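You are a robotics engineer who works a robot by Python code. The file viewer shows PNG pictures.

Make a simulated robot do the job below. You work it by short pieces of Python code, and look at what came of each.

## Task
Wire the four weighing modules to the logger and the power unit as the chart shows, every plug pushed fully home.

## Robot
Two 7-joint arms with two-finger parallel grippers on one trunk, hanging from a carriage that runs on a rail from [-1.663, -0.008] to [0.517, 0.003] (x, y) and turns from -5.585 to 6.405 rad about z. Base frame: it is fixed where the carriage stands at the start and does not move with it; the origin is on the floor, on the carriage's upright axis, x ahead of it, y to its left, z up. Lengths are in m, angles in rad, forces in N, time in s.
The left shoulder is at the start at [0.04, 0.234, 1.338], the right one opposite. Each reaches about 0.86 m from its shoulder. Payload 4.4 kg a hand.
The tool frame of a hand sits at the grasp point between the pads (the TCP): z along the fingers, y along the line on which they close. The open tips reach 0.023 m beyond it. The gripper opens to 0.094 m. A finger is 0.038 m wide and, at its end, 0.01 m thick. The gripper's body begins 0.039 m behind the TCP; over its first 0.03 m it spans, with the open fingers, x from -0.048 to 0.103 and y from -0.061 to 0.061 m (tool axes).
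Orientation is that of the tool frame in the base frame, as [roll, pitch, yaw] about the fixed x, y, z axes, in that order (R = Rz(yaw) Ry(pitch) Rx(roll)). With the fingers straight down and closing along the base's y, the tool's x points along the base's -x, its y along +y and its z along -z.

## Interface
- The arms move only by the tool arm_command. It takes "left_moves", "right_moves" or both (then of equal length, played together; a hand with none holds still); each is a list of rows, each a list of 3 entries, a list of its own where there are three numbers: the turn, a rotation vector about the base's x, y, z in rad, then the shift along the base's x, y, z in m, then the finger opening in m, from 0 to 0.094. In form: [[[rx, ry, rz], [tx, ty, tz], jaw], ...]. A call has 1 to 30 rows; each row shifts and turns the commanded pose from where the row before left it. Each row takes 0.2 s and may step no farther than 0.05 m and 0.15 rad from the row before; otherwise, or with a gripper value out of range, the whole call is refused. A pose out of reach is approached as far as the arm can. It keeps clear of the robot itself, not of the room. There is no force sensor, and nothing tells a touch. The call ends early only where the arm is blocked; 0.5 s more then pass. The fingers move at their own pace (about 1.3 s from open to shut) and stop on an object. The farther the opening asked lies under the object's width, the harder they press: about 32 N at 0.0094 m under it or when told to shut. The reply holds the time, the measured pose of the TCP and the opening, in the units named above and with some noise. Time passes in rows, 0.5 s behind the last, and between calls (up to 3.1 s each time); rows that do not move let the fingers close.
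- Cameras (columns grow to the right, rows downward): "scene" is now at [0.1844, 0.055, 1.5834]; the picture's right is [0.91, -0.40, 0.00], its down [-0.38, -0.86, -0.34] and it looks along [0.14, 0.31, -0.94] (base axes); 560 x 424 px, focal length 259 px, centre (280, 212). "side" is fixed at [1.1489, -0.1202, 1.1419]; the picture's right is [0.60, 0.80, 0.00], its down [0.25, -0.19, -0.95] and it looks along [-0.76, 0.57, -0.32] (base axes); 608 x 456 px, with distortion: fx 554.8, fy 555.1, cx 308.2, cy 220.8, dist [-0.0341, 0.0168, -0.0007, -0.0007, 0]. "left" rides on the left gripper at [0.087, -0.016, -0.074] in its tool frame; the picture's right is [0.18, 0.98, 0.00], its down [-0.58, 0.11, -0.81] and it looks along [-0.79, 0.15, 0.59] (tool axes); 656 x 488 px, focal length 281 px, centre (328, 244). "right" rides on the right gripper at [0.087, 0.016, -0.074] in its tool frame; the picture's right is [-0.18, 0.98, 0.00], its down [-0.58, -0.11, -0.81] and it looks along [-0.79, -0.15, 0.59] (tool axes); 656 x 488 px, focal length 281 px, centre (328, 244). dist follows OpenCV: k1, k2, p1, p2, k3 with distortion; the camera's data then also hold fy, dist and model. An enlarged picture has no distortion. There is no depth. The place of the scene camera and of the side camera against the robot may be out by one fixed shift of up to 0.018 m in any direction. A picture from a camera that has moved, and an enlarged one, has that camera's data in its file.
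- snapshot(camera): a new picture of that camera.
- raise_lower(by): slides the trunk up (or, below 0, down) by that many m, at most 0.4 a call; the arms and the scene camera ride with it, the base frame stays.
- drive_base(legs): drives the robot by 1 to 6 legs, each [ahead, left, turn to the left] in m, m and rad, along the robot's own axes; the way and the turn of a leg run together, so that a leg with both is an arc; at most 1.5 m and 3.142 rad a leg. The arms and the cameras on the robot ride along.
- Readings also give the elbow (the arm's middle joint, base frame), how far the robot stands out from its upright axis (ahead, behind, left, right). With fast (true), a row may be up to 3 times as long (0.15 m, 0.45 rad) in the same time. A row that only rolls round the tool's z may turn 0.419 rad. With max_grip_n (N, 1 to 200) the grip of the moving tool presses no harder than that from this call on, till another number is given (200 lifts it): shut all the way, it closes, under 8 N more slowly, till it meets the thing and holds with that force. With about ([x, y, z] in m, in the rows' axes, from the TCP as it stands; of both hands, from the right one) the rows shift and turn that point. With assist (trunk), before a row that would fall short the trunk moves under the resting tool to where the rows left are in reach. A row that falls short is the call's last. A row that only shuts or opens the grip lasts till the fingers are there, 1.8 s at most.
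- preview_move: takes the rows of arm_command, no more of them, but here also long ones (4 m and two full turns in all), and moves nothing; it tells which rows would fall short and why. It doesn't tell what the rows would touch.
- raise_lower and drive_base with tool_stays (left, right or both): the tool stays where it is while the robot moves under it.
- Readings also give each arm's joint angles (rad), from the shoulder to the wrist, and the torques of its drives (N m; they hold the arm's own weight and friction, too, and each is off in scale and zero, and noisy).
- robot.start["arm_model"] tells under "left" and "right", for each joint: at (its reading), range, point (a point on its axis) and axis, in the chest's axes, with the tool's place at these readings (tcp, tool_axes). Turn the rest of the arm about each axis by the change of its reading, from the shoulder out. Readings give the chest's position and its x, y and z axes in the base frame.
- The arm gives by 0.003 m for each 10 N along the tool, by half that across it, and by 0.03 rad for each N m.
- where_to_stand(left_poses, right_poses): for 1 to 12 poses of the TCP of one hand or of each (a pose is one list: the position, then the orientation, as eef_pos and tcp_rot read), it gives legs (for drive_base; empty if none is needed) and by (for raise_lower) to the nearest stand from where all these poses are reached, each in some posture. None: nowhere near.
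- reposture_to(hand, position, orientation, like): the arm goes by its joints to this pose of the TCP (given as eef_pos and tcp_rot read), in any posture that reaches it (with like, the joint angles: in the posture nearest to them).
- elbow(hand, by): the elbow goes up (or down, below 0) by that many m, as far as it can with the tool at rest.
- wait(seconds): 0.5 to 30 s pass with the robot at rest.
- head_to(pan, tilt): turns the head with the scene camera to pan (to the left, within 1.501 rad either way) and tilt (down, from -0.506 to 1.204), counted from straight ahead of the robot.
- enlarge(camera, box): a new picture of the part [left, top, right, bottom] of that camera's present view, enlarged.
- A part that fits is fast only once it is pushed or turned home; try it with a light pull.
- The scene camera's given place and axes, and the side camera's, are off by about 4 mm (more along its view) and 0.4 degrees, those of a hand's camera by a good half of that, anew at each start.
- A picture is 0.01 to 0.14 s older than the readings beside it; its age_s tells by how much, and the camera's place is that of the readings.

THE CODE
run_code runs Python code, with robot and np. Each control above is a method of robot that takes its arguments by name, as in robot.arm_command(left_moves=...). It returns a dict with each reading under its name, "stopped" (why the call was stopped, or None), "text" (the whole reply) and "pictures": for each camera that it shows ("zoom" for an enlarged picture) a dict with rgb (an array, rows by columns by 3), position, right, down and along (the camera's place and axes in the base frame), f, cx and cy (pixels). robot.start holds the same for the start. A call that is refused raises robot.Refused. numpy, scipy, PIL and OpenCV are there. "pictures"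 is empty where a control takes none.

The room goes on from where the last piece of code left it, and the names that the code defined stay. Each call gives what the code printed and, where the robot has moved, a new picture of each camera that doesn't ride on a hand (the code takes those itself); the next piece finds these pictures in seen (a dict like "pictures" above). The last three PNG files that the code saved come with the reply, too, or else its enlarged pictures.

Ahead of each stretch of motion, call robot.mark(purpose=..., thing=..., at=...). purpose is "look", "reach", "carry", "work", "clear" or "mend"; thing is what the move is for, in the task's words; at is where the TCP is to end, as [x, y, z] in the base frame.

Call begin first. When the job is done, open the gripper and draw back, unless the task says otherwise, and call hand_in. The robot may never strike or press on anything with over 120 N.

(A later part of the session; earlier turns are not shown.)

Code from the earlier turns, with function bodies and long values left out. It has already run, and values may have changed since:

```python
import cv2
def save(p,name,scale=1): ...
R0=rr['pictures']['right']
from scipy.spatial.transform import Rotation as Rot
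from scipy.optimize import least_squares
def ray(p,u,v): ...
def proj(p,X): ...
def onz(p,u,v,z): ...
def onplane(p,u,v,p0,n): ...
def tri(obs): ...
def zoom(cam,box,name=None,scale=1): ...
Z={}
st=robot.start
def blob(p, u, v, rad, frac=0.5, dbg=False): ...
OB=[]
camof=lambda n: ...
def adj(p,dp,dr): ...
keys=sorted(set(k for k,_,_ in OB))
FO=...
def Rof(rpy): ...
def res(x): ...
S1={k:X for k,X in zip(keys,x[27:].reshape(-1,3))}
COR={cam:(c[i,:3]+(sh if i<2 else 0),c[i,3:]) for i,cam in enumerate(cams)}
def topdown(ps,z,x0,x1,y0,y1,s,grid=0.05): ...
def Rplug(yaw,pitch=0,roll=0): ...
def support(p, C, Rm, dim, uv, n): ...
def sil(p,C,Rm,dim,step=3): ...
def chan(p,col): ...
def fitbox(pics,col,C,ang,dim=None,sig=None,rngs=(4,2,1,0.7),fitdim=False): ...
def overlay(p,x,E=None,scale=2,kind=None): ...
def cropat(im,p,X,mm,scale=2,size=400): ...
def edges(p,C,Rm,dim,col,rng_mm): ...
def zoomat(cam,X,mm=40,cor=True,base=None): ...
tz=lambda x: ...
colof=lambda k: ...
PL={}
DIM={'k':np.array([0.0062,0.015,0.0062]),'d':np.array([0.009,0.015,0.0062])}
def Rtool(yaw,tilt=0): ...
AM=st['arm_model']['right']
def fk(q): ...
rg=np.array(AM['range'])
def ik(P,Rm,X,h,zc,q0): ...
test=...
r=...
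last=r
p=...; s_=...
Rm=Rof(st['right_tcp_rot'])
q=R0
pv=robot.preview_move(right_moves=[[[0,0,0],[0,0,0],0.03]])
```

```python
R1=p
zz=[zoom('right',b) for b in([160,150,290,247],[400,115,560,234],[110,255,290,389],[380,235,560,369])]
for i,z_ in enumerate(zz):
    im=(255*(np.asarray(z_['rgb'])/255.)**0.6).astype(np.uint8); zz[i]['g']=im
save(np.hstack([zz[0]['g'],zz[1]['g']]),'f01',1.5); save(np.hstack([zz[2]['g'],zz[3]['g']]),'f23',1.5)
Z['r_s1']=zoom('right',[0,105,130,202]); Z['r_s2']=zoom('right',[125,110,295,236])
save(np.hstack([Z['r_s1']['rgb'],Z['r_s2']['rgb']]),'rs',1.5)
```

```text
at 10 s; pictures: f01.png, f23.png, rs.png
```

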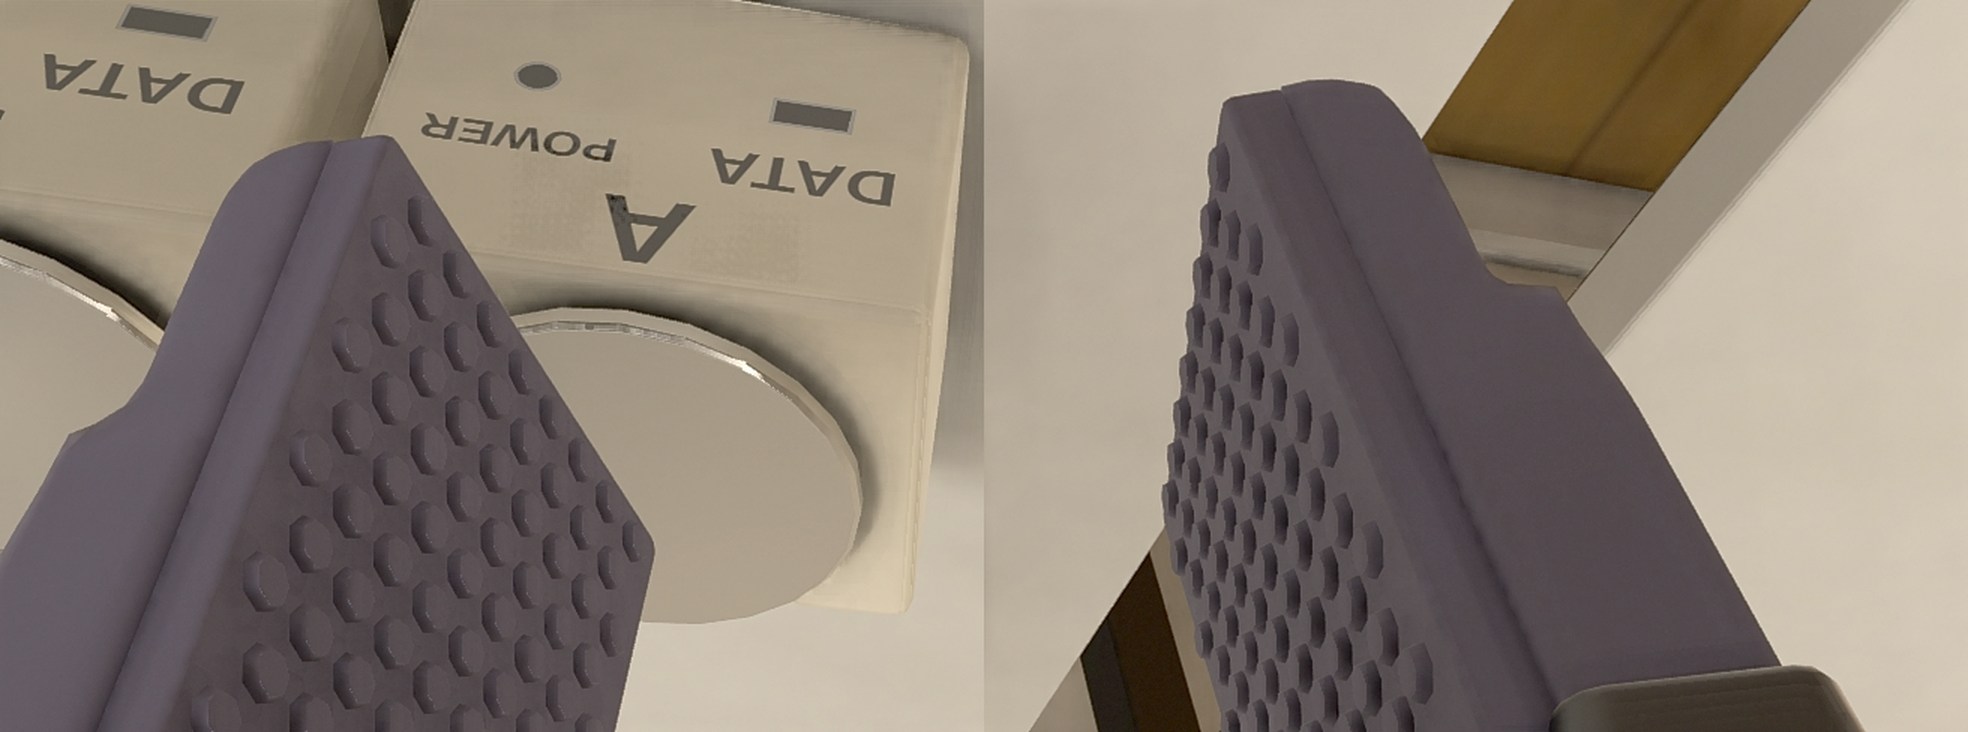

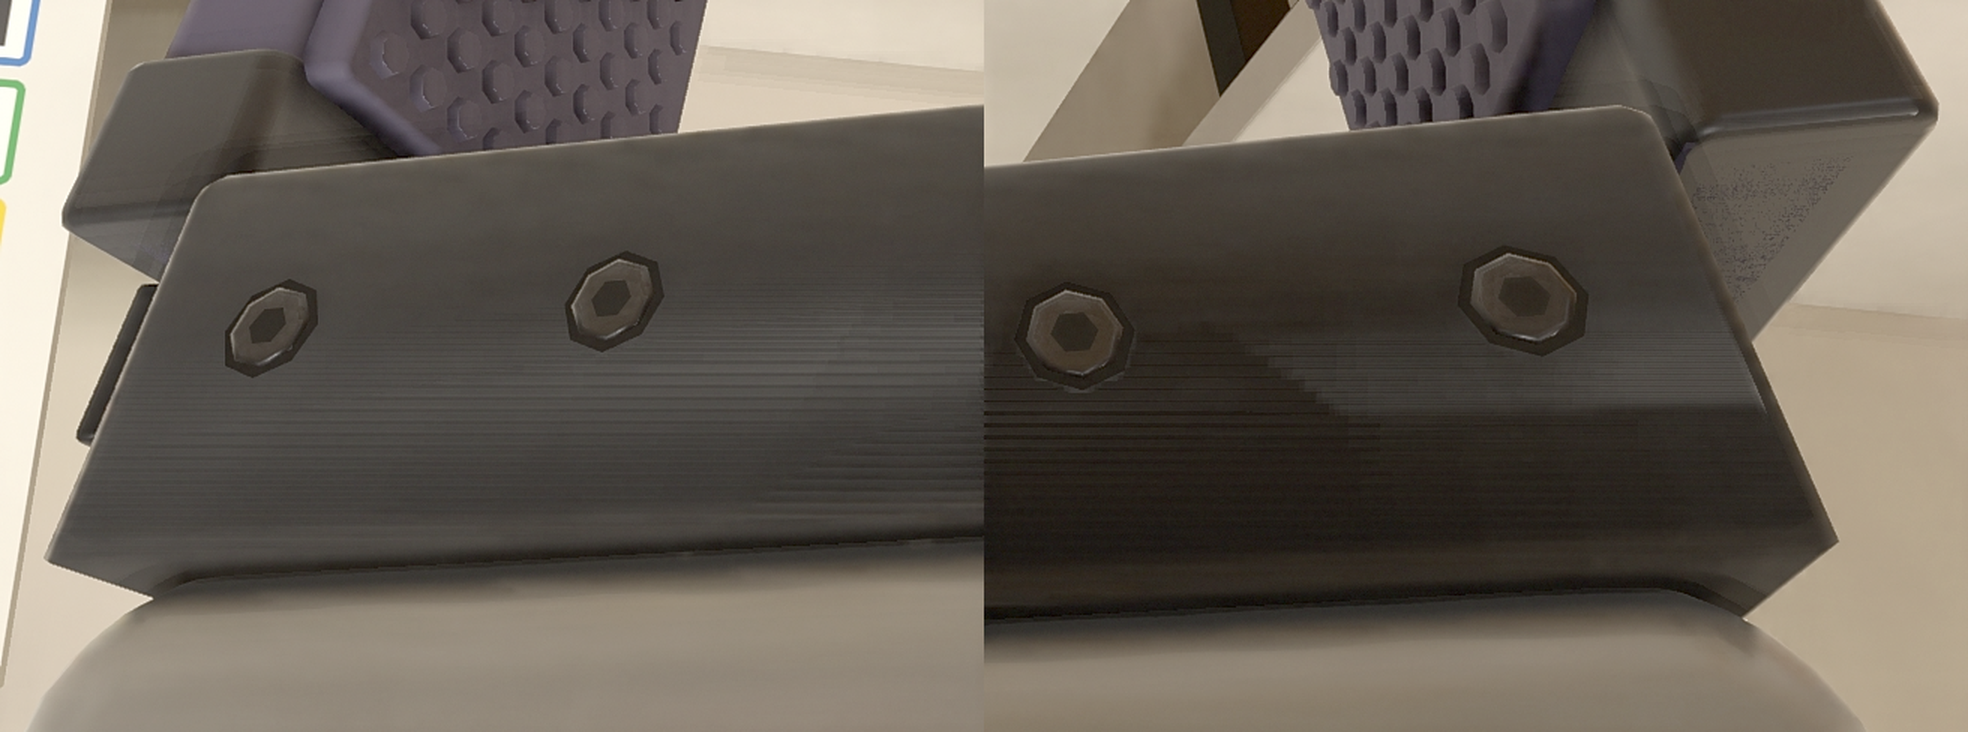

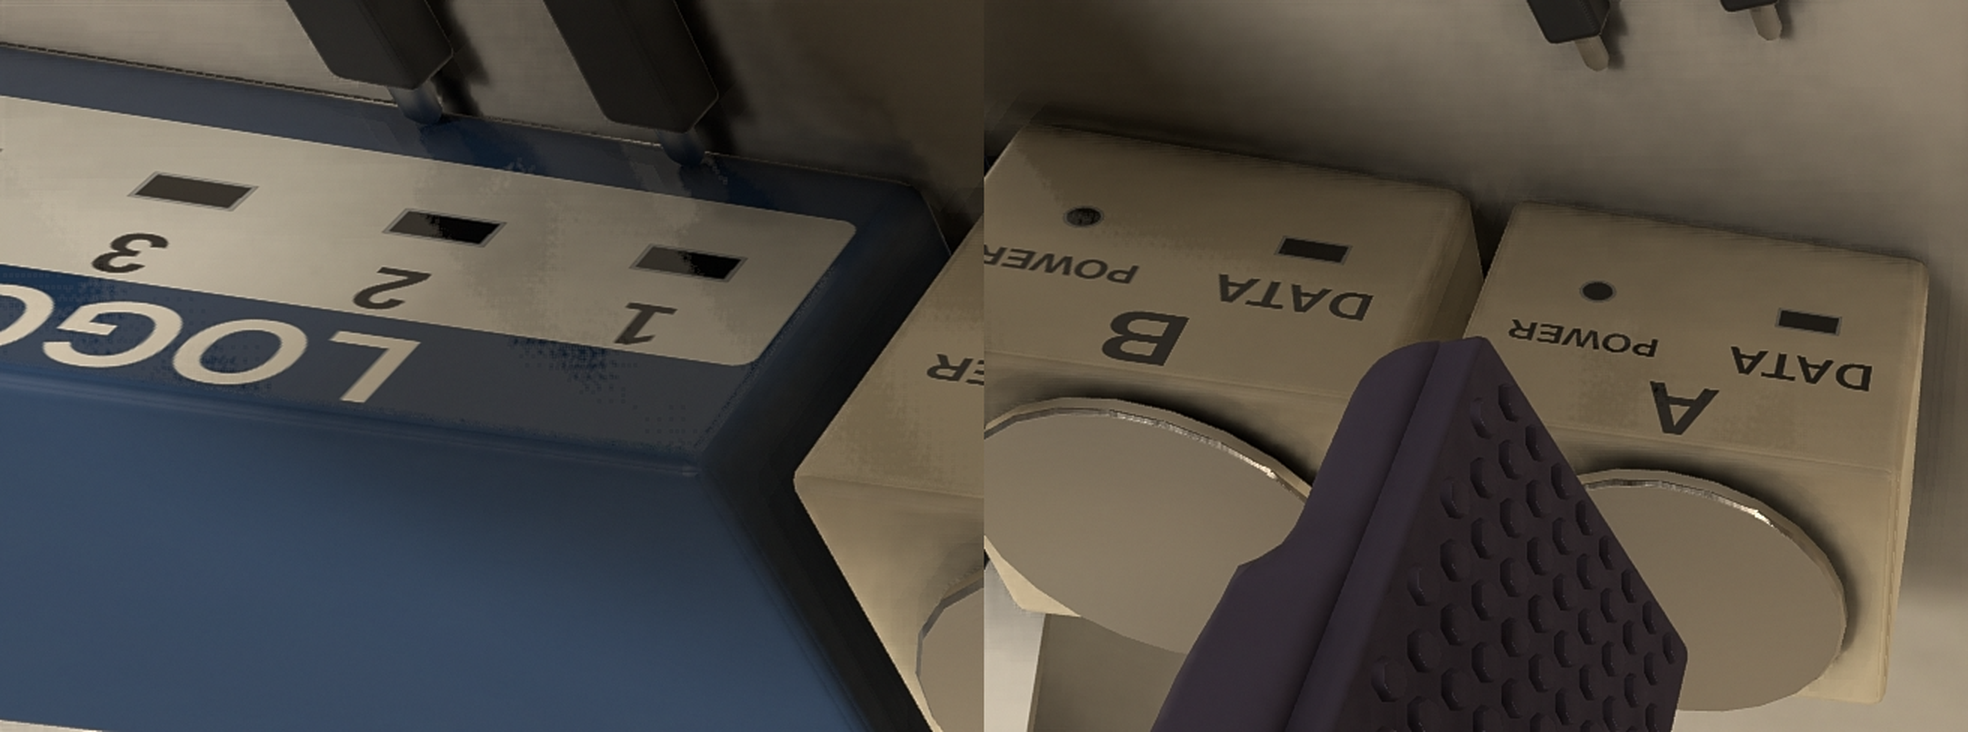

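```python
RC0=np.array([[-0.1843,0.9829,0],[-0.581,-0.109,-0.8066],[-0.7928,-0.1486,0.5911]])
U,_,Vt=np.linalg.svd(RC0); RC0=U@Vt; PC0=np.array([0.087,0.016,-0.074])
def toolcam(z,pc=None,Rc=None):
    pc=PC if pc is None else pc; Rc=RC if Rc is None else Rc
    q=dict(z); q['position']=pc; q['right'],q['down'],q['along']=Rc; return q
def res(x):
    pc=PC0+x[:3]; Rc=(Rot.from_rotvec(x[3:6]).as_matrix()@RC0.T).T; bx,bz,a,b,cx_,cz,c_,hw,hx=x[6:]
    F=[(0,[hx,-hw,0.023],(389,133),2),(0,[-hx,-hw,0.023],(656,548),2),(1,[hx,hw,0.023],(1224-984,100),2),(1,[-hx,hw,0.023],(1164-984,512),4),
       (2,[bx,-a,bz],(268,325),1),(2,[bx,-b,bz],(609,298),1),(3,[bx,b,bz],(1075-984,331),1),(3,[bx,a,bz],(1524-984,295),1),
       (2,[cx_,-c_,cz],(45,560),1.5),(3,[cx_,c_,cz],(1838-984,541),1.5)]
    r=[(proj(toolcam(zz[i],pc,Rc),np.array(X))*1.5-q)/s for i,X,q,s in F]
    return np.r_[np.concatenate(r),x[:3]/0.0025,x[3:6]/0.004,(bx-0.021)/0.002,(cx_-bx+0.001)/0.001,(hw-0.0473)/0.0004,(hx-0.0188)/0.0004]
s=least_squares(res,np.r_[np.zeros(6),0.021,-0.048,0.04,0.02,0.02,-0.06,0.048,0.047,0.019]); print(s.x,s.fun.round(1))
print('sd',np.sqrt(np.diag(np.linalg.inv(s.jac.T@s.jac)))[:6])
PC=PC0+s.x[:3]; RC=(Rot.from_rotvec(s.x[3:6]).as_matrix()@RC0.T).T; print(PC)
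```

```text
[-0.0008  0.001  -0.0014  0.0007  0.0004  0.0009  0.0261 -0.0472  0.039   0.0215  0.0253 -0.0572  0.0467  0.0473  0.0184] [ 0.   0.8 -0.2 -0.4 -0.3 -1.1 -0.1  1.4 -0.4  0.2  0.5 -0.1  0.4 -0.1 -0.3  0.1  0.  -0.5  0.   0.4 -0.3  0.4 -0.6  0.2  0.1  0.2  2.5  0.2 -0.  -0.9]
sd [0.0007 0.0003 0.0008 0.0008 0.0035 0.0016]
[ 0.0862  0.017  -0.0754]
at 10 s; pictures: none, as the robot has not moved
```

```python
SK=['Ad','Ap','Bd','Bp','L1','L2','L3','L4','Lp','O1','O2','O3','O4','O5','Cd','Cp','Dd','Dp']
def svec(a,b,c,d,e): return np.cumsum([0,a,b,a,d,c,c,c,c,e,c,c,c,c,d,a,b,a])
Z['hr1']=Z.pop('r_s1'); Z['hr2']=Z.pop('r_s2')
OB2=[o for o in OB]
for k,n,u,v in[('L3','hr1',193,191),('L2','hr1',444,227),('L1','hr1',689,263),('Bp','hr2',1084-984,216),('Bd','hr2',1315-984,250),('Ap','hr2',1598-984,291),('Ad','hr2',1809-984,322)]:
    q=blob(Z[n],u/1.5,v/1.5,50 if n=='hr1' else 28,0.6); print(k,q*1.5-[u,v]); OB2.append((k,n,q if np.abs(q*1.5-[u,v]).max()<2.5 else np.array([u,v])/1.5))
def mountfix(p):
    # given hand-camera pose (nominal mount) -> calibrated mount
    Rt=np.array([p['right'],p['down'],p['along']]).T@RC0; U,_,Vt=np.linalg.svd(Rt); Rt=U@Vt
    P=np.array(p['position'])-Rt@PC0
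    return camfrom(p,P,Rt),P,Rt
def camfrom(p,P,Rt):
    q=dict(p); q['position']=P+Rt@PC; q['right'],q['down'],q['along']=RC@Rt.T; return q
grp=lambda n:'hr' if n[:2]=='hr' else camof(n)
cams=['scene','side','left','right','hr']; tk=[k for k in keys if k[0]=='t']
ZM={n:(mountfix(Z[n])[0] if grp(n) in('right','hr') else Z[n]) for n in Z}
def model(x):
    O=x[:3]; phi=x[3]; s=svec(*x[4:9]); return {k:O+si*np.array([np.cos(phi),np.sin(phi),0]) for k,si in zip(SK,s)}
def res(x):
    S=model(x); c=x[9:39].reshape(5,6); sh=x[39:42]; zt=x[42]
    for k,X in zip(tk,x[43:].reshape(-1,2)): S[k]=np.r_[X,zt]
    P={n:adj(ZM[n],c[cams.index(grp(n)),:3]+(sh if grp(n) in('scene','side') else 0),c[cams.index(grp(n)),3:]) for n in Z}; r=[]
    for k,n,q in OB2: r+=list((proj(P[n],S[k])-q)/(1.5 if k[0]=='t' else 0.5))
    for n,h,t,q in FO: r+=list((proj(P[n],np.array(st[h+'_eef_pos'])+Rof(st[h+'_tcp_rot'])@t)-np.array(q)/2)/4)
    for i,(a,b) in enumerate([(.005,.006),(.005,.006),(.0025,.004),(.0012,.002),(.0012,.002)]): r+=list(c[i,:3]/a)+list(c[i,3:]/b)
    return np.r_[r,sh/0.012]
sol=least_squares(res,np.r_[S1['Ad'],0.005,0.048,0.062,0.036,0.059,0.056,np.zeros(33),0.747,np.array([S1[k][:2] for k in tk]).ravel()],x_scale=1e-3)
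x=sol.x; print(x[:9].round(5),x[42],sol.cost,np.abs(sol.fun).max()); print(x[9:39].reshape(5,6),x[39:42])
print('sd',np.sqrt(np.diag(np.linalg.inv(sol.jac.T@sol.jac)))[:9].round(5))
```

```text
L3 [0.4027 0.3956]
L2 [1.4813 0.8271]
L1 [0.6092 0.1351]
Bp [0.2857 0.3529]
Bd [-1.5551  0.2632]
Ap [-0.1708  0.2899]
Ad [-0.3509  0.0932]
[-0.0136  0.5501  0.7717  0.0031  0.0479  0.062   0.036   0.059   0.056 ] 0.7454999957898513 11.658054127149901 2.0159497730024794
[[-0.0018 -0.001  -0.0013 -0.0017 -0.0019  0.0006]
 [ 0.0011  0.0006 -0.0005 -0.003   0.0001 -0.0027]
 [-0.005  -0.0008 -0.0007 -0.0028  0.0006 -0.0027]
 [-0.0002  0.0001  0.0001  0.0004  0.0001  0.0003]
 [ 0.0006 -0.001   0.0017  0.0003 -0.0016 -0.001 ]] [-0.0041 -0.0022 -0.0105]
sd [0.0011 0.0012 0.0011 0.0016 0.0002 0.0002 0.0001 0.0002 0.0002]
at 10 s; pictures: none, as the robot has not moved
```

```python
PHI=0.004; O=np.array([-0.0136,0.5498,0.772]); EX=np.array([np.cos(PHI),np.sin(PHI),0]); EY=np.array([-np.sin(PHI),np.cos(PHI),0]); EZ=np.array([0,0,1.])
SS=dict(zip(SK,svec(.048,.062,.036,.059,.056))); SO={k:O+s_*EX for k,s_ in SS.items()}; TZ=0.740
fix=np.r_[O,PHI,.048,.062,.036,.059,.056]
sol=least_squares(lambda y:res(np.r_[fix,y]),x[9:],x_scale=1e-3); y=sol.x; c=y[:30].reshape(5,6); print(sol.cost,y[33])
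OLDCOR=dict(COR)
COR={cam:(c[i,:3]+(y[30:33] if i<2 else 0),c[i,3:]) for i,cam in enumerate(cams)}
SCENE0=COR['scene']
RES=0.0002; SMIN,SMAX,HMIN,HMAX=-0.03,0.81,-0.034,0.05
def facept(s_,h): return O+np.asarray(s_)[...,None]*EX+np.asarray(h)[...,None]*EZ
def rectify(p,s0,s1,h0,h1,res=RES,color=False,off=0):
    ss=s0+(np.arange(int(round((s1-s0)/res)))+0.5)*res; hh=h1-(np.arange(int(round((h1-h0)/res)))+0.5)*res
    G=facept(*np.meshgrid(ss,hh))+off*EY; uv=(proj(p,G)-0.5).astype(np.float32); H,W=p['rgb'].shape[:2]
    src=np.asarray(p['rgb']) if color else p.setdefault('gray',np.asarray(p['rgb']).astype(np.float32).mean(2))
    im=cv2.remap(src,uv[...,0],uv[...,1],cv2.INTER_CUBIC)
    ok=(uv[...,0]>=1)&(uv[...,0]<W-2)&(uv[...,1]>=1)&(uv[...,1]<H-2)&((G-p['position'])@p['along']>0.02)
    return im,ok
bside=adj(robot.snapshot(camera='side')['pictures']['side'],*COR['side'])
srcs=[adj(Z[n],*COR['side']) for n in('sd3','sd2','sd1')]+[zoomat('side',facept(s_,0.008),base=bside) for s_ in(0.753,0.645,0.56,0.49,0.42,0.30)]
REF=np.zeros((int(round((HMAX-HMIN)/RES)),int(round((SMAX-SMIN)/RES))),np.float32)
for p in srcs:
    im,ok=rectify(p,SMIN,SMAX,HMIN,HMAX); 
    if p is not srcs[2] and p is not srcs[1] and p is not srcs[0]: ok[:,:int((0.3-SMIN)/RES)]=False
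    REF[ok]=im[ok]
for n,a,b in(('hr2',-0.03,0.175),('hr1',0.195,0.305)):
    im,ok=rectify(adj(ZM[n],*COR['hr']),SMIN,SMAX,HMIN,HMAX); Z[n+'_o']=im*ok
vis=np.clip(REF*1.5,0,255).astype(np.uint8); vis=cv2.cvtColor(vis,cv2.COLOR_GRAY2RGB)
for k,s_ in SS.items(): cv2.drawMarker(vis,(int((s_-SMIN)/RES),int(HMAX/RES)),(255,0,255),0,12,1)
w=vis.shape[1]//3; save(np.vstack([vis[:,i*w:(i+1)*w] for i in range(3)]),'ref')
for k,s_ in SS.items(): print(k,((blob({'rgb':REF[...,None]},(s_-SMIN)/RES,HMAX/RES,55 if k in('Ad','Bd','Cd','Dd','L1','L2','L3','L4') else 35,0.6)-[(s_-SMIN)/RES,HMAX/RES])*RES*1000).round(2),end='; ')
```

```text
12.391272877740988 0.7457419247548717
Ad [ 0.05 -0.01]; Ap [-0. -0.]; Bd [0.08 0.  ]; Bp [-0.03 -0.04]; L1 [ 0.01 -0.03]; L2 [0.13 0.03]; L3 [ 0.2 -0. ]; L4 [-0.22  0.04]; Lp [-0.25  0.03]; O1 [-0.26 -0.  ]; O2 [-0.17 -0.  ]; O3 [-0.13 -0.  ]; O4 [-0.13 -0.03]; O5 [ 0.04 -0.14]; Cd [0.04 0.01]; Cp [0.03 0.01]; Dd [0.12 0.01]; Dp [0.03 0.03];
at 10 s; pictures: ref.png
```

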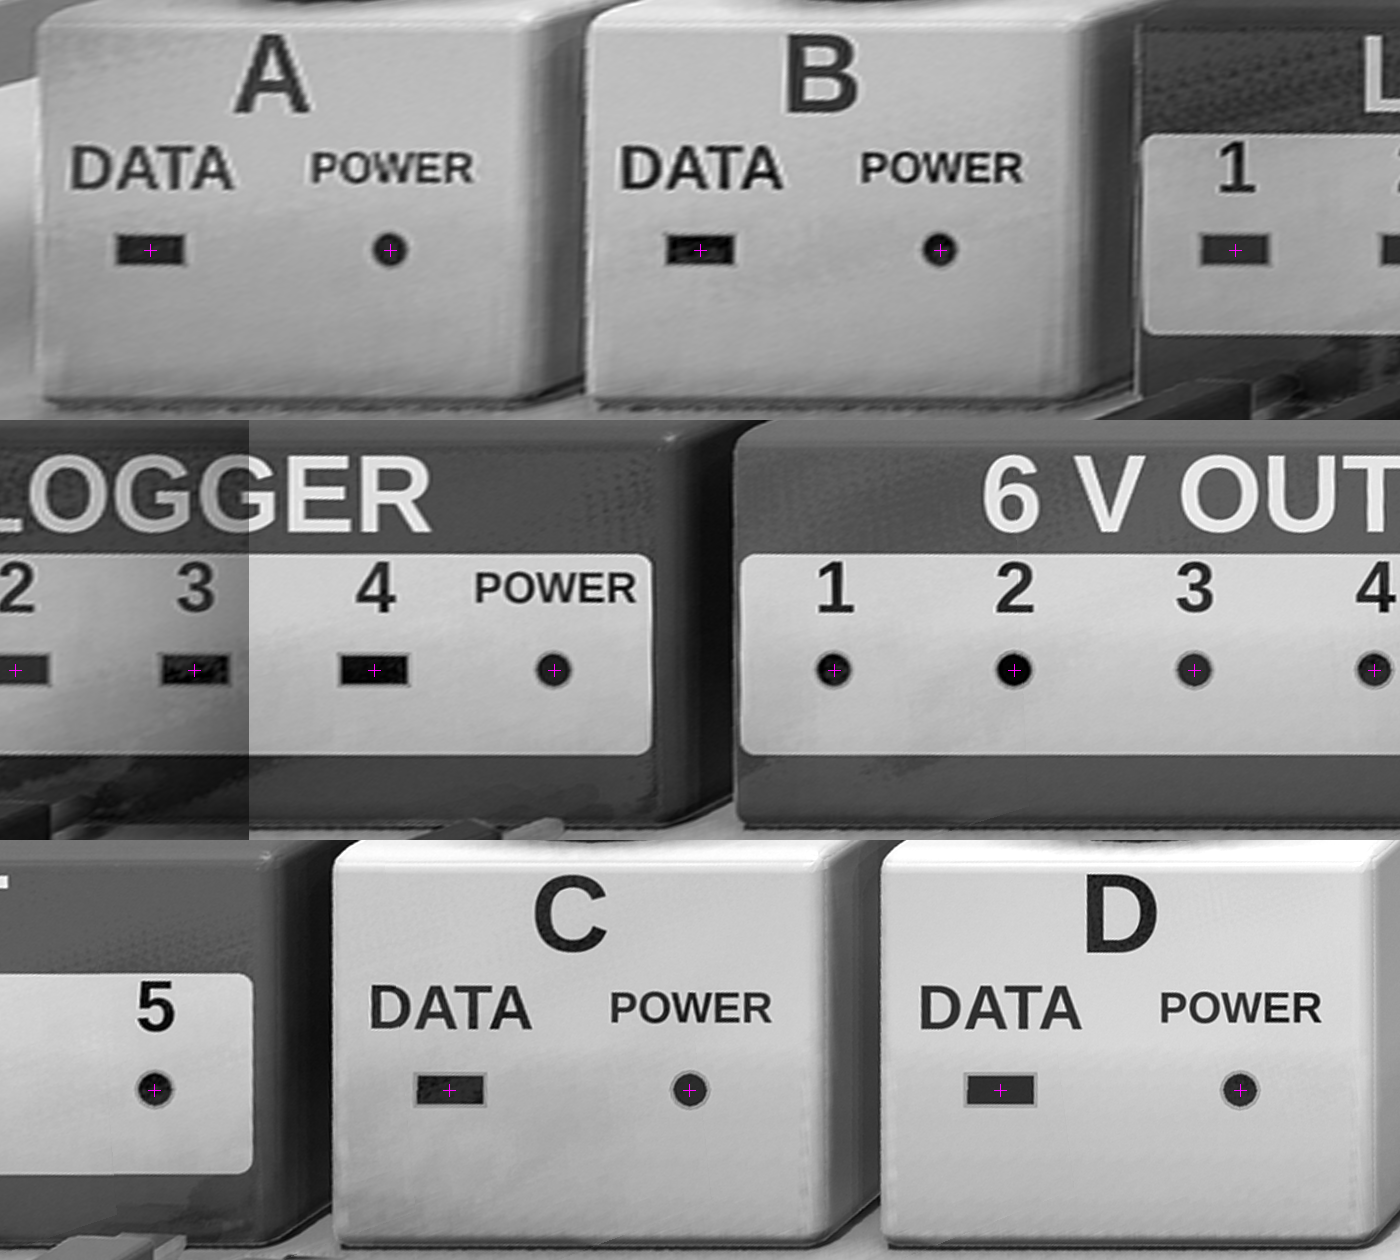

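```python
from scipy.ndimage import gaussian_filter1d as gf
isdata=lambda k:k in('Ad','Bd','Cd','Dd','L1','L2','L3','L4')
_r={k:(blob({'rgb':REF[...,None]},(s_-SMIN)/RES,HMAX/RES,55 if isdata(k) else 35,0.6)-[(s_-SMIN)/RES,HMAX/RES])*RES for k,s_ in SS.items()}
PATCH=[]
def addp(k,ds,h,w,hh,sock=None):
    s_=SS[k]+ds/1000; u=int(round((s_-SMIN)/RES)); v=int(round((HMAX-h/1000)/RES)); a=int(w/2000/RES); b=int(hh/2000/RES)
    PATCH.append(dict(s=SMIN+u*RES-_r[k][0],h=HMAX-v*RES+_r[k][1],T=REF[v-b:v+b,u-a:u+a].copy(),sock=sock,dev=k[0]))
for k in SK:
    addp(k,0,0,18 if isdata(k) else 11,10 if isdata(k) else 11,k)
    if k[1] in 'dp':
        addp(k,-9,16.5,17,11.5); addp(k,9,16.5,17,11.5)
        if k[1]=='d': addp(k,24,35.5,19,17)
    else: addp(k,0,16.3,12,12)
for k,ds in(('L2',-3),('L2',15),('L3',-3),('L4',-13),('L4',3),('O2',0),('O2',20),('O3',5),('O4',-13),('O4',0)): addp(k,ds,35,15,18)
FILLED=set()
def match(p,rng=0.004):
    out=[]; m=int(rng/RES)
    for P_ in PATCH:
        if P_['sock'] in FILLED: continue
        T=P_['T']; hh,w=T.shape; X=facept(P_['s'],P_['h']); d=(X-p['position'])@p['along']
        if d<0.03 or d>0.45 and p['f']<1000: continue
        uv=proj(p,X)
        if not(5<uv[0]<p['rgb'].shape[1]-5 and 5<uv[1]<p['rgb'].shape[0]-5): continue
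        im,ok=rectify(p,P_['s']-(w/2+m)*RES,P_['s']+(w/2+m)*RES,P_['h']-(hh/2+m)*RES,P_['h']+(hh/2+m)*RES)
        if not ok[m:-m,m:-m].all(): continue
        c=cv2.matchTemplate(cv2.GaussianBlur(im,(0,0),1),cv2.GaussianBlur(T,(0,0),1),cv2.TM_CCOEFF_NORMED); _,mx,_,(i,j)=cv2.minMaxLoc(c)
        if mx<0.86 or i in(0,2*m) or j in(0,2*m): continue
        di=0.5*(c[j,i-1]-c[j,i+1])/(c[j,i-1]-2*mx+c[j,i+1]); dj=0.5*(c[j-1,i]-c[j+1,i])/(c[j-1,i]-2*mx+c[j+1,i])
        out.append((X,proj(p,facept(P_['s']+(i+di-m)*RES,P_['h']-(j+dj-m)*RES)),P_))
    return out
OFF=np.zeros(3); LOG=[]
def locate(verbose=True):
    b=robot.snapshot(camera='right')['pictures']['right']; c0,P0,Rt0=mountfix(b); Pm=P0.copy(); P0=P0+OFF
    c0=camfrom(b,P0,Rt0); uv=np.array([proj(c0,facept(q['s'],q['h'])) for q in PATCH]); dd=np.array([(facept(q['s'],q['h'])-c0['position'])@c0['along'] for q in PATCH])
    ok=(dd>0.03)&(dd<0.4)&(uv[:,0]>0)&(uv[:,0]<656)&(uv[:,1]>0)&(uv[:,1]<330); zs=[]
    for l in(0,190,380):
        m=ok&(uv[:,0]>l)&(uv[:,0]<l+276)
        if m.any():
            t=np.clip(np.median(uv[m,1])-102,0,130); zs.append(zoom('right',[l,t,l+276,t+205]))
    P,Rt=P0,Rt0; n=0; rms=0; sd=np.zeros(6)
    for rng in(0.0055,0.002):
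        M=[(z_,match(camfrom(z_,P,Rt),rng)) for z_ in zs]; n=sum(len(m) for _,m in M)
        if n==0: break
        def r(w):
            P_=P0+w[:3]*0.0013; R_=Rot.from_rotvec(w[3:]*0.0018).as_matrix()@Rt0; o=[]
            for z_,m in M:
                if m:
                    c=camfrom(z_,P_,R_); X=np.array([a[0] for a in m]); dep=(X-c['position'])@c['along']
                    o.append(((proj(c,X)-np.array([a[1] for a in m]))*(dep/c['f'])[:,None]).ravel()/0.00015)
            d=np.concatenate(o); return np.r_[np.sign(d)*np.sqrt(4*np.log1p(d*d/4)),w]
        s_=least_squares(r,np.r_[(P-P0)/0.0013,Rot.from_matrix(Rt@Rt0.T).as_rotvec()/0.0018]); P=P0+s_.x[:3]*0.0013; Rt=Rot.from_rotvec(s_.x[3:]*0.0018).as_matrix()@Rt0
        rms=np.sqrt(np.mean(s_.fun[:-6]**2))*0.15; sd=np.sqrt(np.diag(np.linalg.inv(s_.jac.T@s_.jac)))*np.r_[[1.3]*3,[1.8]*3]
    L=dict(P=P,R=Rt,Pm=Pm,Rm=Rt0,base=camfrom(b,P,Rt),zs=[camfrom(z_,P,Rt) for z_ in zs],n=n,cmd=CMD['P'].copy(),cmdR=Rtool(CMD['yaw'],CMD['tilt']),M=[(z_['f'],z_['cx'],z_['cy'],[(a[0],a[1]) for a in m]) for z_,m in M] if n else [])
    LOG.append({k:v for k,v in L.items() if k not in('base','zs')})
    if verbose: print('loc n=%d rms=%.2f'%(n,rms),'P',P,'vs cam reading mm',((P-Pm)*1000).round(1),'rot mrad',(Rot.from_matrix(Rt@Rt0.T).as_rotvec()*1000).round(1),'| vs cmd mm',((P-CMD['P'])*1000).round(1),'mrad',(Rot.from_matrix(Rt@L['cmdR'].T).as_rotvec()*1000).round(1),'sd',sd.round(2))
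    return L
def hzoom(L,X,mm=35):
    b=L['base']; c=proj(b,X); h=max(82,2*mm/1000*b['f']/((X-b['position'])@b['along'])); w=h*656/488
    l=np.clip(c[0]-w/2,0,656-w); t=np.clip(c[1]-h/2,0,488-h)
    return camfrom(zoom('right',[l,t,l+w,t+h]),L['P'],L['R'])
# commanded pose bookkeeping
CMD=dict(P=np.array([-0.0668,0.3813,1.0072]),yaw=-1.2005+np.pi/2,tilt=0.0,jaw=0.094)
print(Rot.from_matrix(Rtool(CMD['yaw'])).as_euler('xyz'))
def plan(wps,vmax=0.04,acc=0.012,smooth=0.012):
    # wps: (P,yaw,tilt,jaw[,vlimit on the way to it])
    W=[np.r_[CMD['P'],CMD['yaw'],CMD['tilt']]]+[np.r_[w[0],w[1],w[2]] for w in wps]; W=np.array(W)
    seg=np.maximum(np.maximum(np.linalg.norm(np.diff(W[:,:3],axis=0),axis=1),np.linalg.norm(np.diff(W[:,3:],axis=0),axis=1)*0.32),1e-5); S=np.r_[0,np.cumsum(seg)]
    n=max(20,int(S[-1]/0.0005)); s_=np.linspace(0,S[-1],n+1); ds=s_[1]; Q=np.stack([np.interp(s_,S,W[:,i]) for i in range(5)],1)
    if len(wps)>1 and smooth:
        k=min(n,int(4*smooth/ds)); E=np.vstack([2*Q[0]-Q[k:0:-1],Q,2*Q[-1]-Q[-2:-k-2:-1]]); Q=gf(E,smooth/ds,axis=0,mode='nearest')[k:k+n+1]; Q[0]=W[0]; Q[-1]=W[-1]
    idx=np.clip(np.searchsorted(S,s_,side='left')-1,0,len(wps)-1); v=np.array([(wps[i][4] if len(wps[i])>4 else vmax) for i in idx],float)
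    v[0]=v[-1]=min(0.003,v.min())
    for i in range(1,n+1): v[i]=min(v[i],np.sqrt(v[i-1]**2+2*acc*ds))
    for i in range(n-1,-1,-1): v[i]=min(v[i],np.sqrt(v[i+1]**2+2*acc*ds))
    t=np.r_[0,np.cumsum(2*ds/(v[1:]+v[:-1]))]; N=int(np.ceil(t[-1])); ti=np.linspace(0,t[-1],N+1)
    Qs=np.stack([np.interp(ti,t,Q[:,i]) for i in range(5)],1); js=[wps[idx[min(n,int(np.interp(a,t,np.arange(n+1))))]][3] for a in ti[1:]]
    rows=[]
    for a,b,j in zip(Qs[:-1],Qs[1:],js):
        rv=Rot.from_matrix(Rtool(b[3],b[4])@Rtool(a[3],a[4]).T).as_rotvec(); rows.append([rv.tolist(),(b[:3]-a[:3]).tolist(),float(j)])
    return rows,Qs[1:]
def send(rows,Qs,**kw):
    global last
    for i in range(0,len(rows),30):
        last=robot.arm_command(right_moves=rows[i:i+30],**kw); q=Qs[min(i+30,len(rows))-1]
        CMD.update(P=q[:3].copy(),yaw=q[3],tilt=q[4],jaw=rows[min(i+30,len(rows))-1][2])
        if last['stopped']: print('STOPPED',last['text']); return False
    print('t=%.1f rows=%d'%(last['clock'],len(rows)),'cmd',CMD['P'],'meas-cmd mm',((np.array(last['right_eef_pos'])-CMD['P'])*1000).round(1),'jaw',last['right_gripper_width'],'q',last['right_joint angles'],'tau',last['right_joint torques'])
    return True
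def go(wps,extra=(),check=True,kw={},**pk):
    rows,Qs=plan(wps,**pk)
    for j in extra: rows.append([[0,0,0],[0,0,0],float(j)]); Qs=np.vstack([Qs,Qs[-1]])
    if check:
        pv=robot.preview_move(right_moves=rows[:30])
        if 'every row is in reach' not in pv['text']: print('PREVIEW',pv['text']); return False
    return send(rows,Qs,**kw)
def axis(yaw): return np.array([-np.sin(yaw),np.cos(yaw),0])
def grasp_pose(xp,tilt=0,back=0.004,gap=0.0017):
    P=xp[:3]+axis(xp[3])*(0.015-back-(0.019*np.cos(tilt)+0.023*np.sin(tilt))); P[2]=TZ+gap+0.019*np.sin(tilt)+0.023*np.cos(tilt); return P
sc0=st['pictures']['scene']
for k in PL:
    uv=proj(adj(sc0,*OLDCOR['scene']),PL[k][:3]); PL[k][:3]=onz(adj(sc0,*SCENE0),*uv,0.7462); PL[k][4:6]=0; PL[k][6:]=DIM['k' if k[0]=='K' else 'd']
PL['Ya'][3]=np.radians(20); PL['Ga'][3]=np.radians(13); PL['Yb'][3]=np.radians(23); PL['Bb'][3]=np.radians(12)
L=locate()
G=grasp_pose(PL['Ya']); print(G)
robot.mark(purpose='reach',thing='yellow data lead, left plug',at=G.tolist())
ok=go([(G+[-0.02,0,0.11],PL['Ya'][3],0,0.026),(G+[0,0,0.035],PL['Ya'][3],0,0.026)],smooth=0.02)
L=locate(); z=hzoom(L,PL['Ya'][:3])
xf,E=fitbox([z],'y',PL['Ya'][:3],PL['Ya'][3:6],rngs=(4,3,2,1,0.7)); print(xf)
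save(L['base'],'hb',1.5); save(overlay(z,xf,E),'hz')
```

```text
[ 3.1416  0.     -1.2005]
loc n=28 rms=0.16 P [-0.0645  0.3796  1.0085] vs cam reading mm [ 1.7 -2.5  1.8] rot mrad [ 3.1 -1.   0.7] | vs cmd mm [ 2.3 -1.7  1.3] mrad [2.5 0.9 1.2] sd [0.26 0.43 0.41 1.46 0.87 0.76]
[0.1027 0.3761 0.7647]
t=12.0 rows=10 cmd [0.1027 0.3761 0.7997] meas-cmd mm [ 0.5 -1.2  0.1] jaw 0.0264 q [0.677, 0.466, -1.398, 1.789, 0.75, -1.492, 1.302] tau [13.22, 0.56, 7.29, 5.82, 0.09, -0.04, -0.11]
loc n=5 rms=0.18 P [0.1046 0.3749 0.7996] vs cam reading mm [ 2.  -1.2  2.1] rot mrad [ 1.  -0.4 -1.1] | vs cmd mm [ 1.9 -1.2 -0.1] mrad [-2.6 -3.9  3.2] sd [0.48 0.76 0.47 1.75 1.4  1.59]
[ 0.1002  0.3835  0.7462  0.3903 -0.0006  0.001   0.009   0.015   0.0062]
at 12 s; pictures: scene, side, hb.png, hz.png
```

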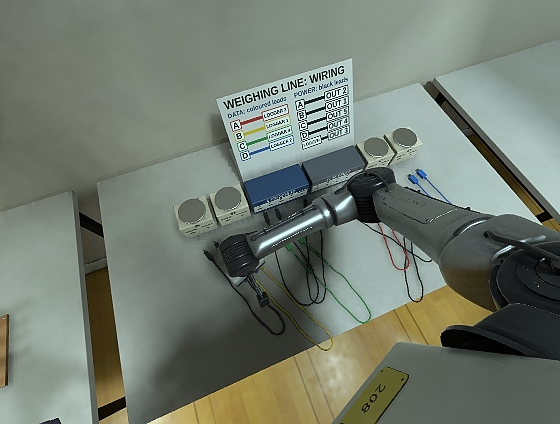

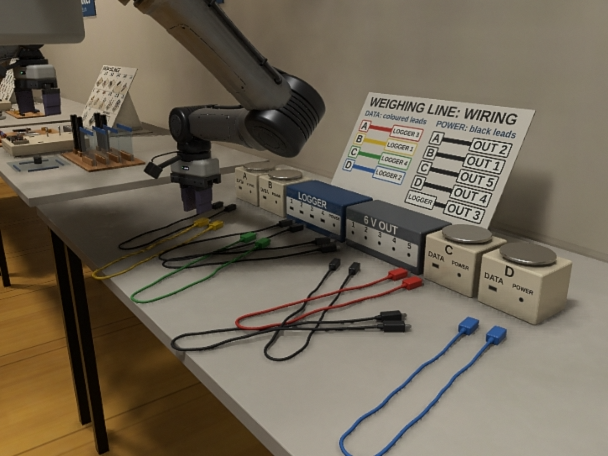

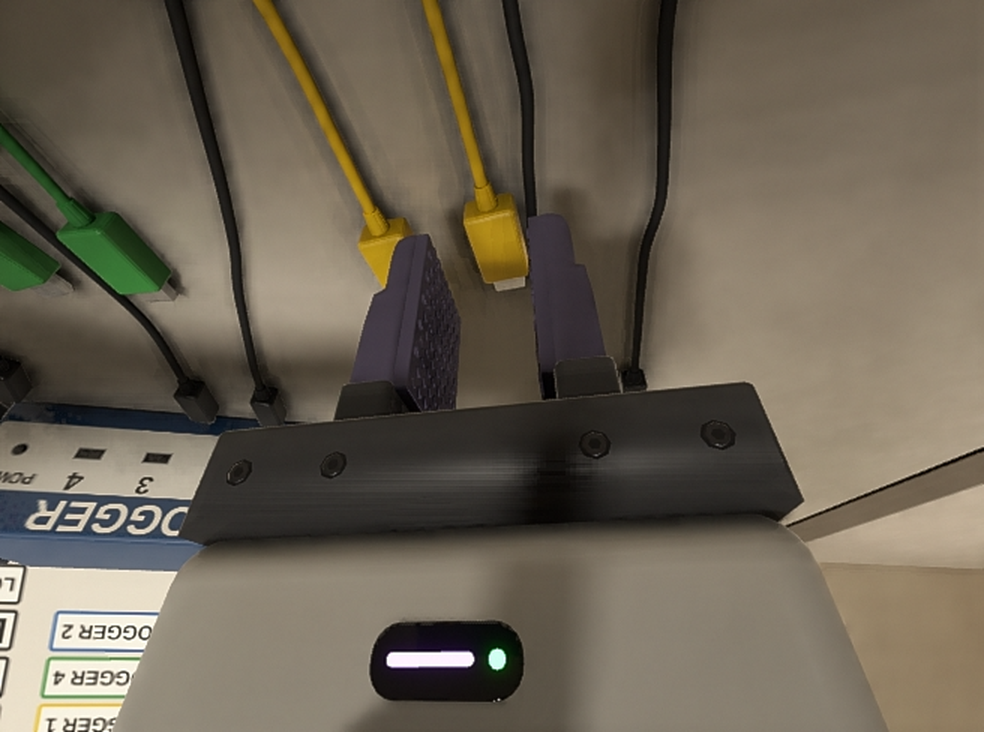

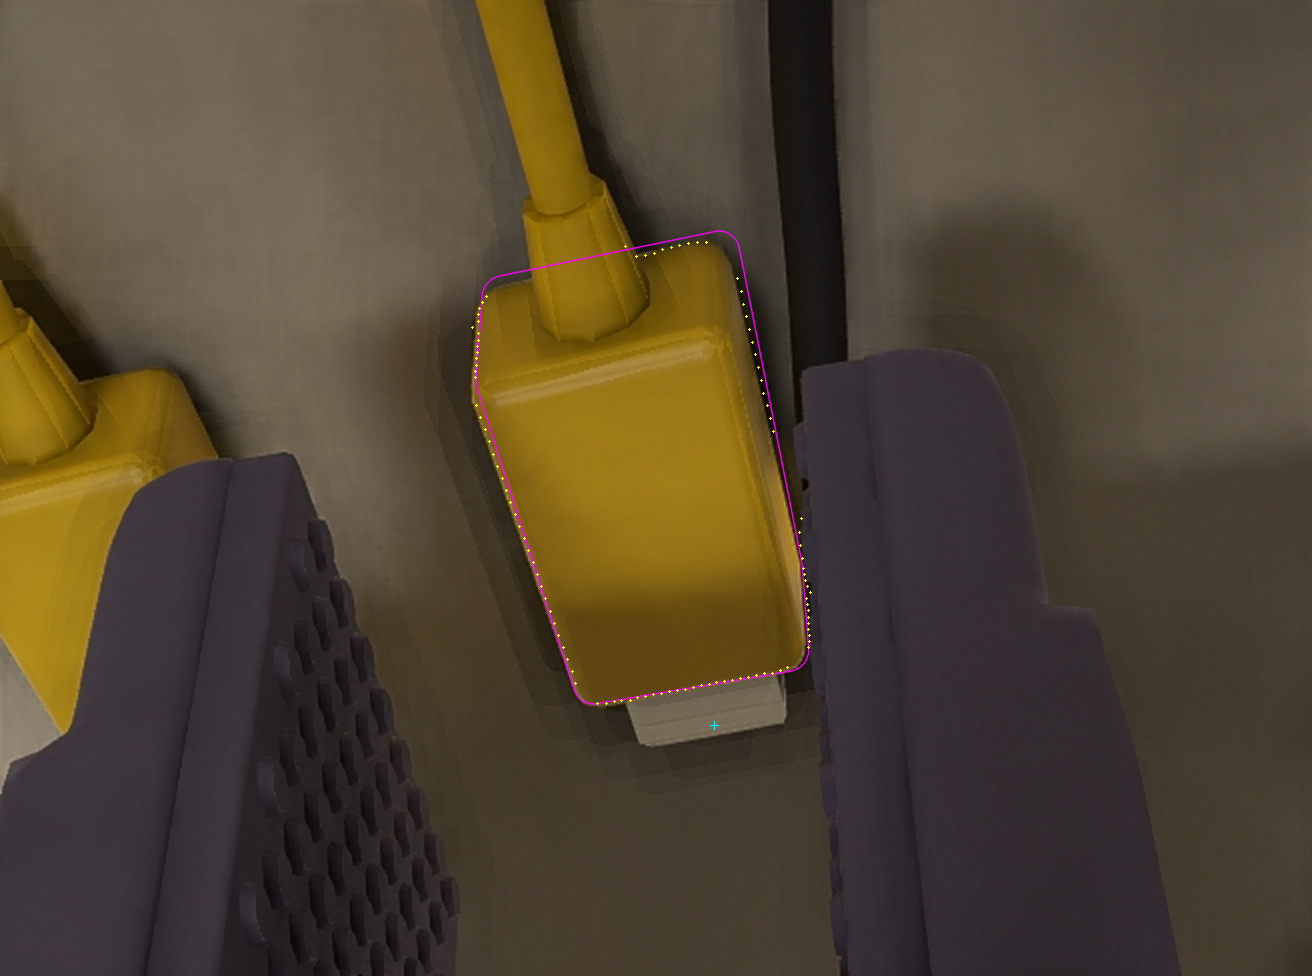

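```python
bside=adj(robot.snapshot(camera='side')['pictures']['side'],*COR['side'])
zs_=zoomat('side',xf[:3],base=bside)
xf2,E=fitbox([z,zs_],'y',xf[:3],[0.4,0,0],sig=[.003,.003,.002,.1,.01,.01],rngs=(2,1,0.7,0.7),fitdim=True); print(xf2)
xf3,E3=fitbox([z],'y',np.r_[xf[:2],0.746],[0.4,0,0],dim=np.array([0.0088,0.0147,0.006]),sig=[.003,.003,.0001,.1,.003,.003],rngs=(2,1,0.7,0.7),fitdim=True); print(xf3)
save(np.hstack([cropat(overlay(z,xf2,E),z,xf2[:3],24,size=800),cropat(overlay(zs_,xf2,E),zs_,xf2[:3],45,size=800)]),'hz')
td=topdown([L['base'],z],0.742,0.05,0.16,0.33,0.44,7000,grid=0.01); save(td,'td')
```

```text
[0.1002 0.3839 0.746  0.4243 0.0018 0.0044 0.0089 0.0146 0.0062]
[0.1002 0.3841 0.746  0.4023 0.     0.0001 0.009  0.015  0.0057]
at 12 s; pictures: hz.png, td.png
```

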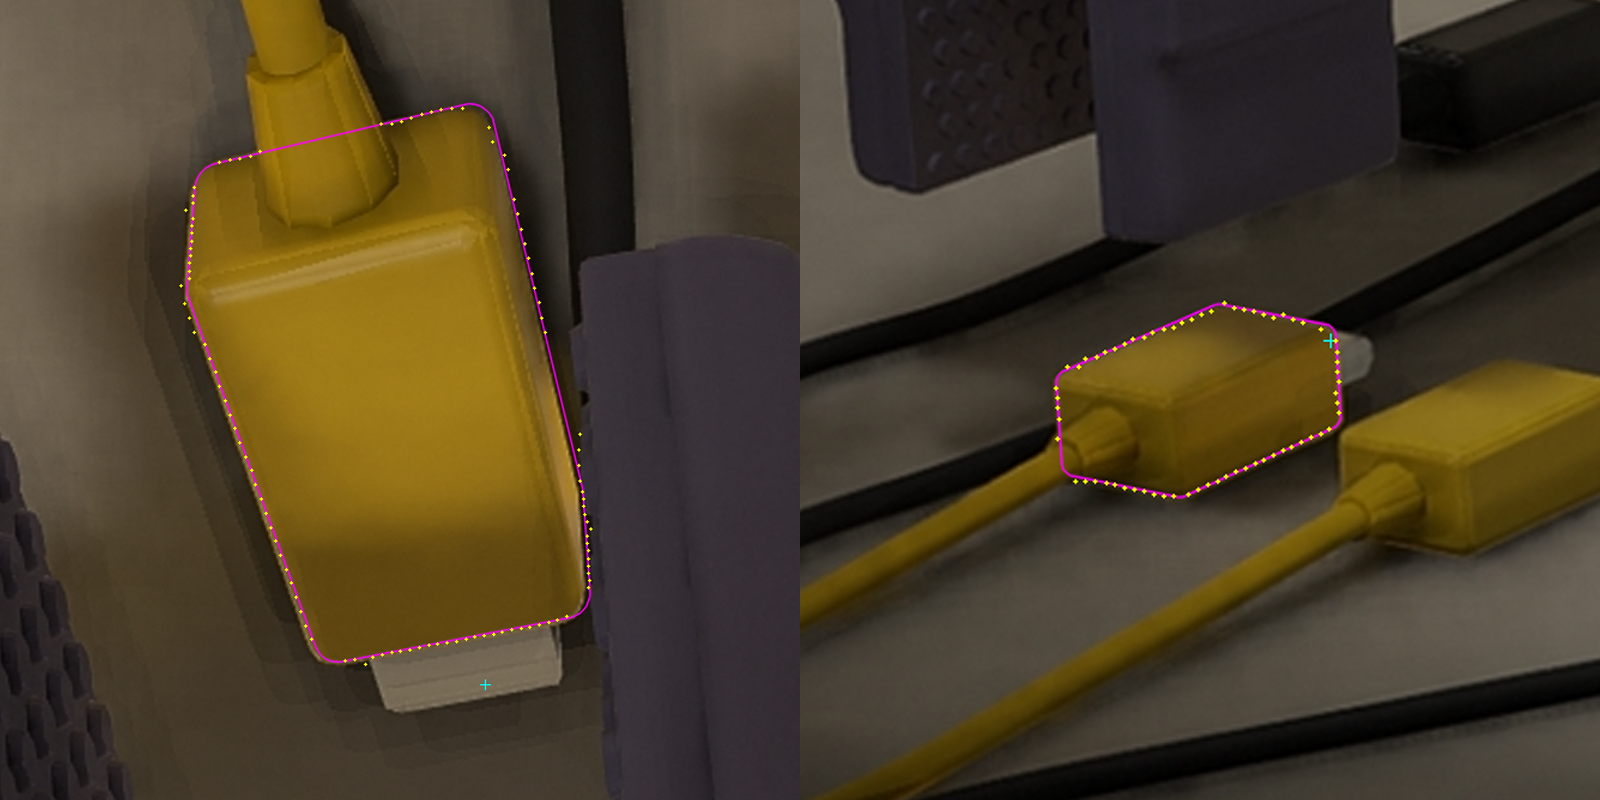

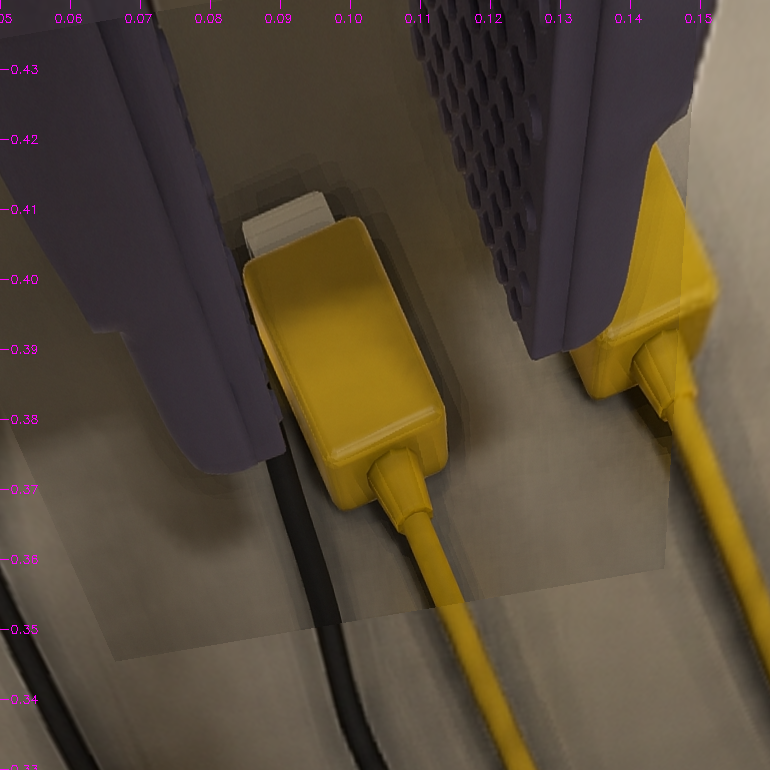

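```python
DIM={'k':np.array([0.006,0.015,0.006]),'d':np.array([0.009,0.015,0.006])}
OFF=np.array([0.0015,-0.0015,0.0015])
def yawof(Rt): return np.arctan2(-Rt[1,1],-Rt[0,1])
def tiltof(Rt): return np.arcsin(-Rt[2,0])
def corr(L,P,yaw,tilt):
    # world target -> command, using the offset seen at the last locate
    return P-(L['P']-L['cmd']), yaw-(yawof(L['R'])-yawof(L['cmdR'])), tilt-(tiltof(L['R'])-tiltof(L['cmdR']))
xp=xf3.copy(); xp[3]=0.41; xp[6:]=DIM['d']; PL['Ya']=xp
G=grasp_pose(xp,gap=0.0045); Pc,yc,tc=corr(L,G,xp[3],0)
ok=go([(Pc+[0,0,0.018],yc,tc,0.026),(Pc,yc,tc,0.026,0.01)],extra=[0.0],smooth=0.004)
L=locate(); z=hzoom(L,xp[:3])
xg,E=fitbox([z],'y',xp[:3],xp[3:6],rngs=(2,1,0.7,0.5)); print(xg)
print('in tool',L['R'].T@(xg[:3]-L['P']))
zs_=zoomat('side',xp[:3],base=bside)
save(overlay(z,xg,E),'hz'); save(overlay(zs_,xg),'sz')
```

```text
t=13.8 rows=5 cmd [0.1014 0.3779 0.7676] meas-cmd mm [ 0.2 -0.2  0.1] jaw 0.0171 q [0.656, 0.447, -1.421, 1.7, 0.723, -1.414, 1.225] tau [13.51, 0.36, 6.69, 5.98, 0.14, -0.06, -0.06]
loc n=0 rms=0.00 P [0.1039 0.3773 0.7686] vs cam reading mm [ 1.5 -1.5  1.5] rot mrad [0. 0. 0.] | vs cmd mm [ 2.5 -0.6  1. ] mrad [-3.2  1.1 -3.7] sd [0. 0. 0. 0. 0. 0.]
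[ 0.1007  0.3846  0.746   0.4142 -0.0014  0.0005  0.009   0.015   0.006 ]
in tool [-0.0079  0.0001  0.0226]
at 14 s; pictures: scene, side, hz.png, sz.png
```

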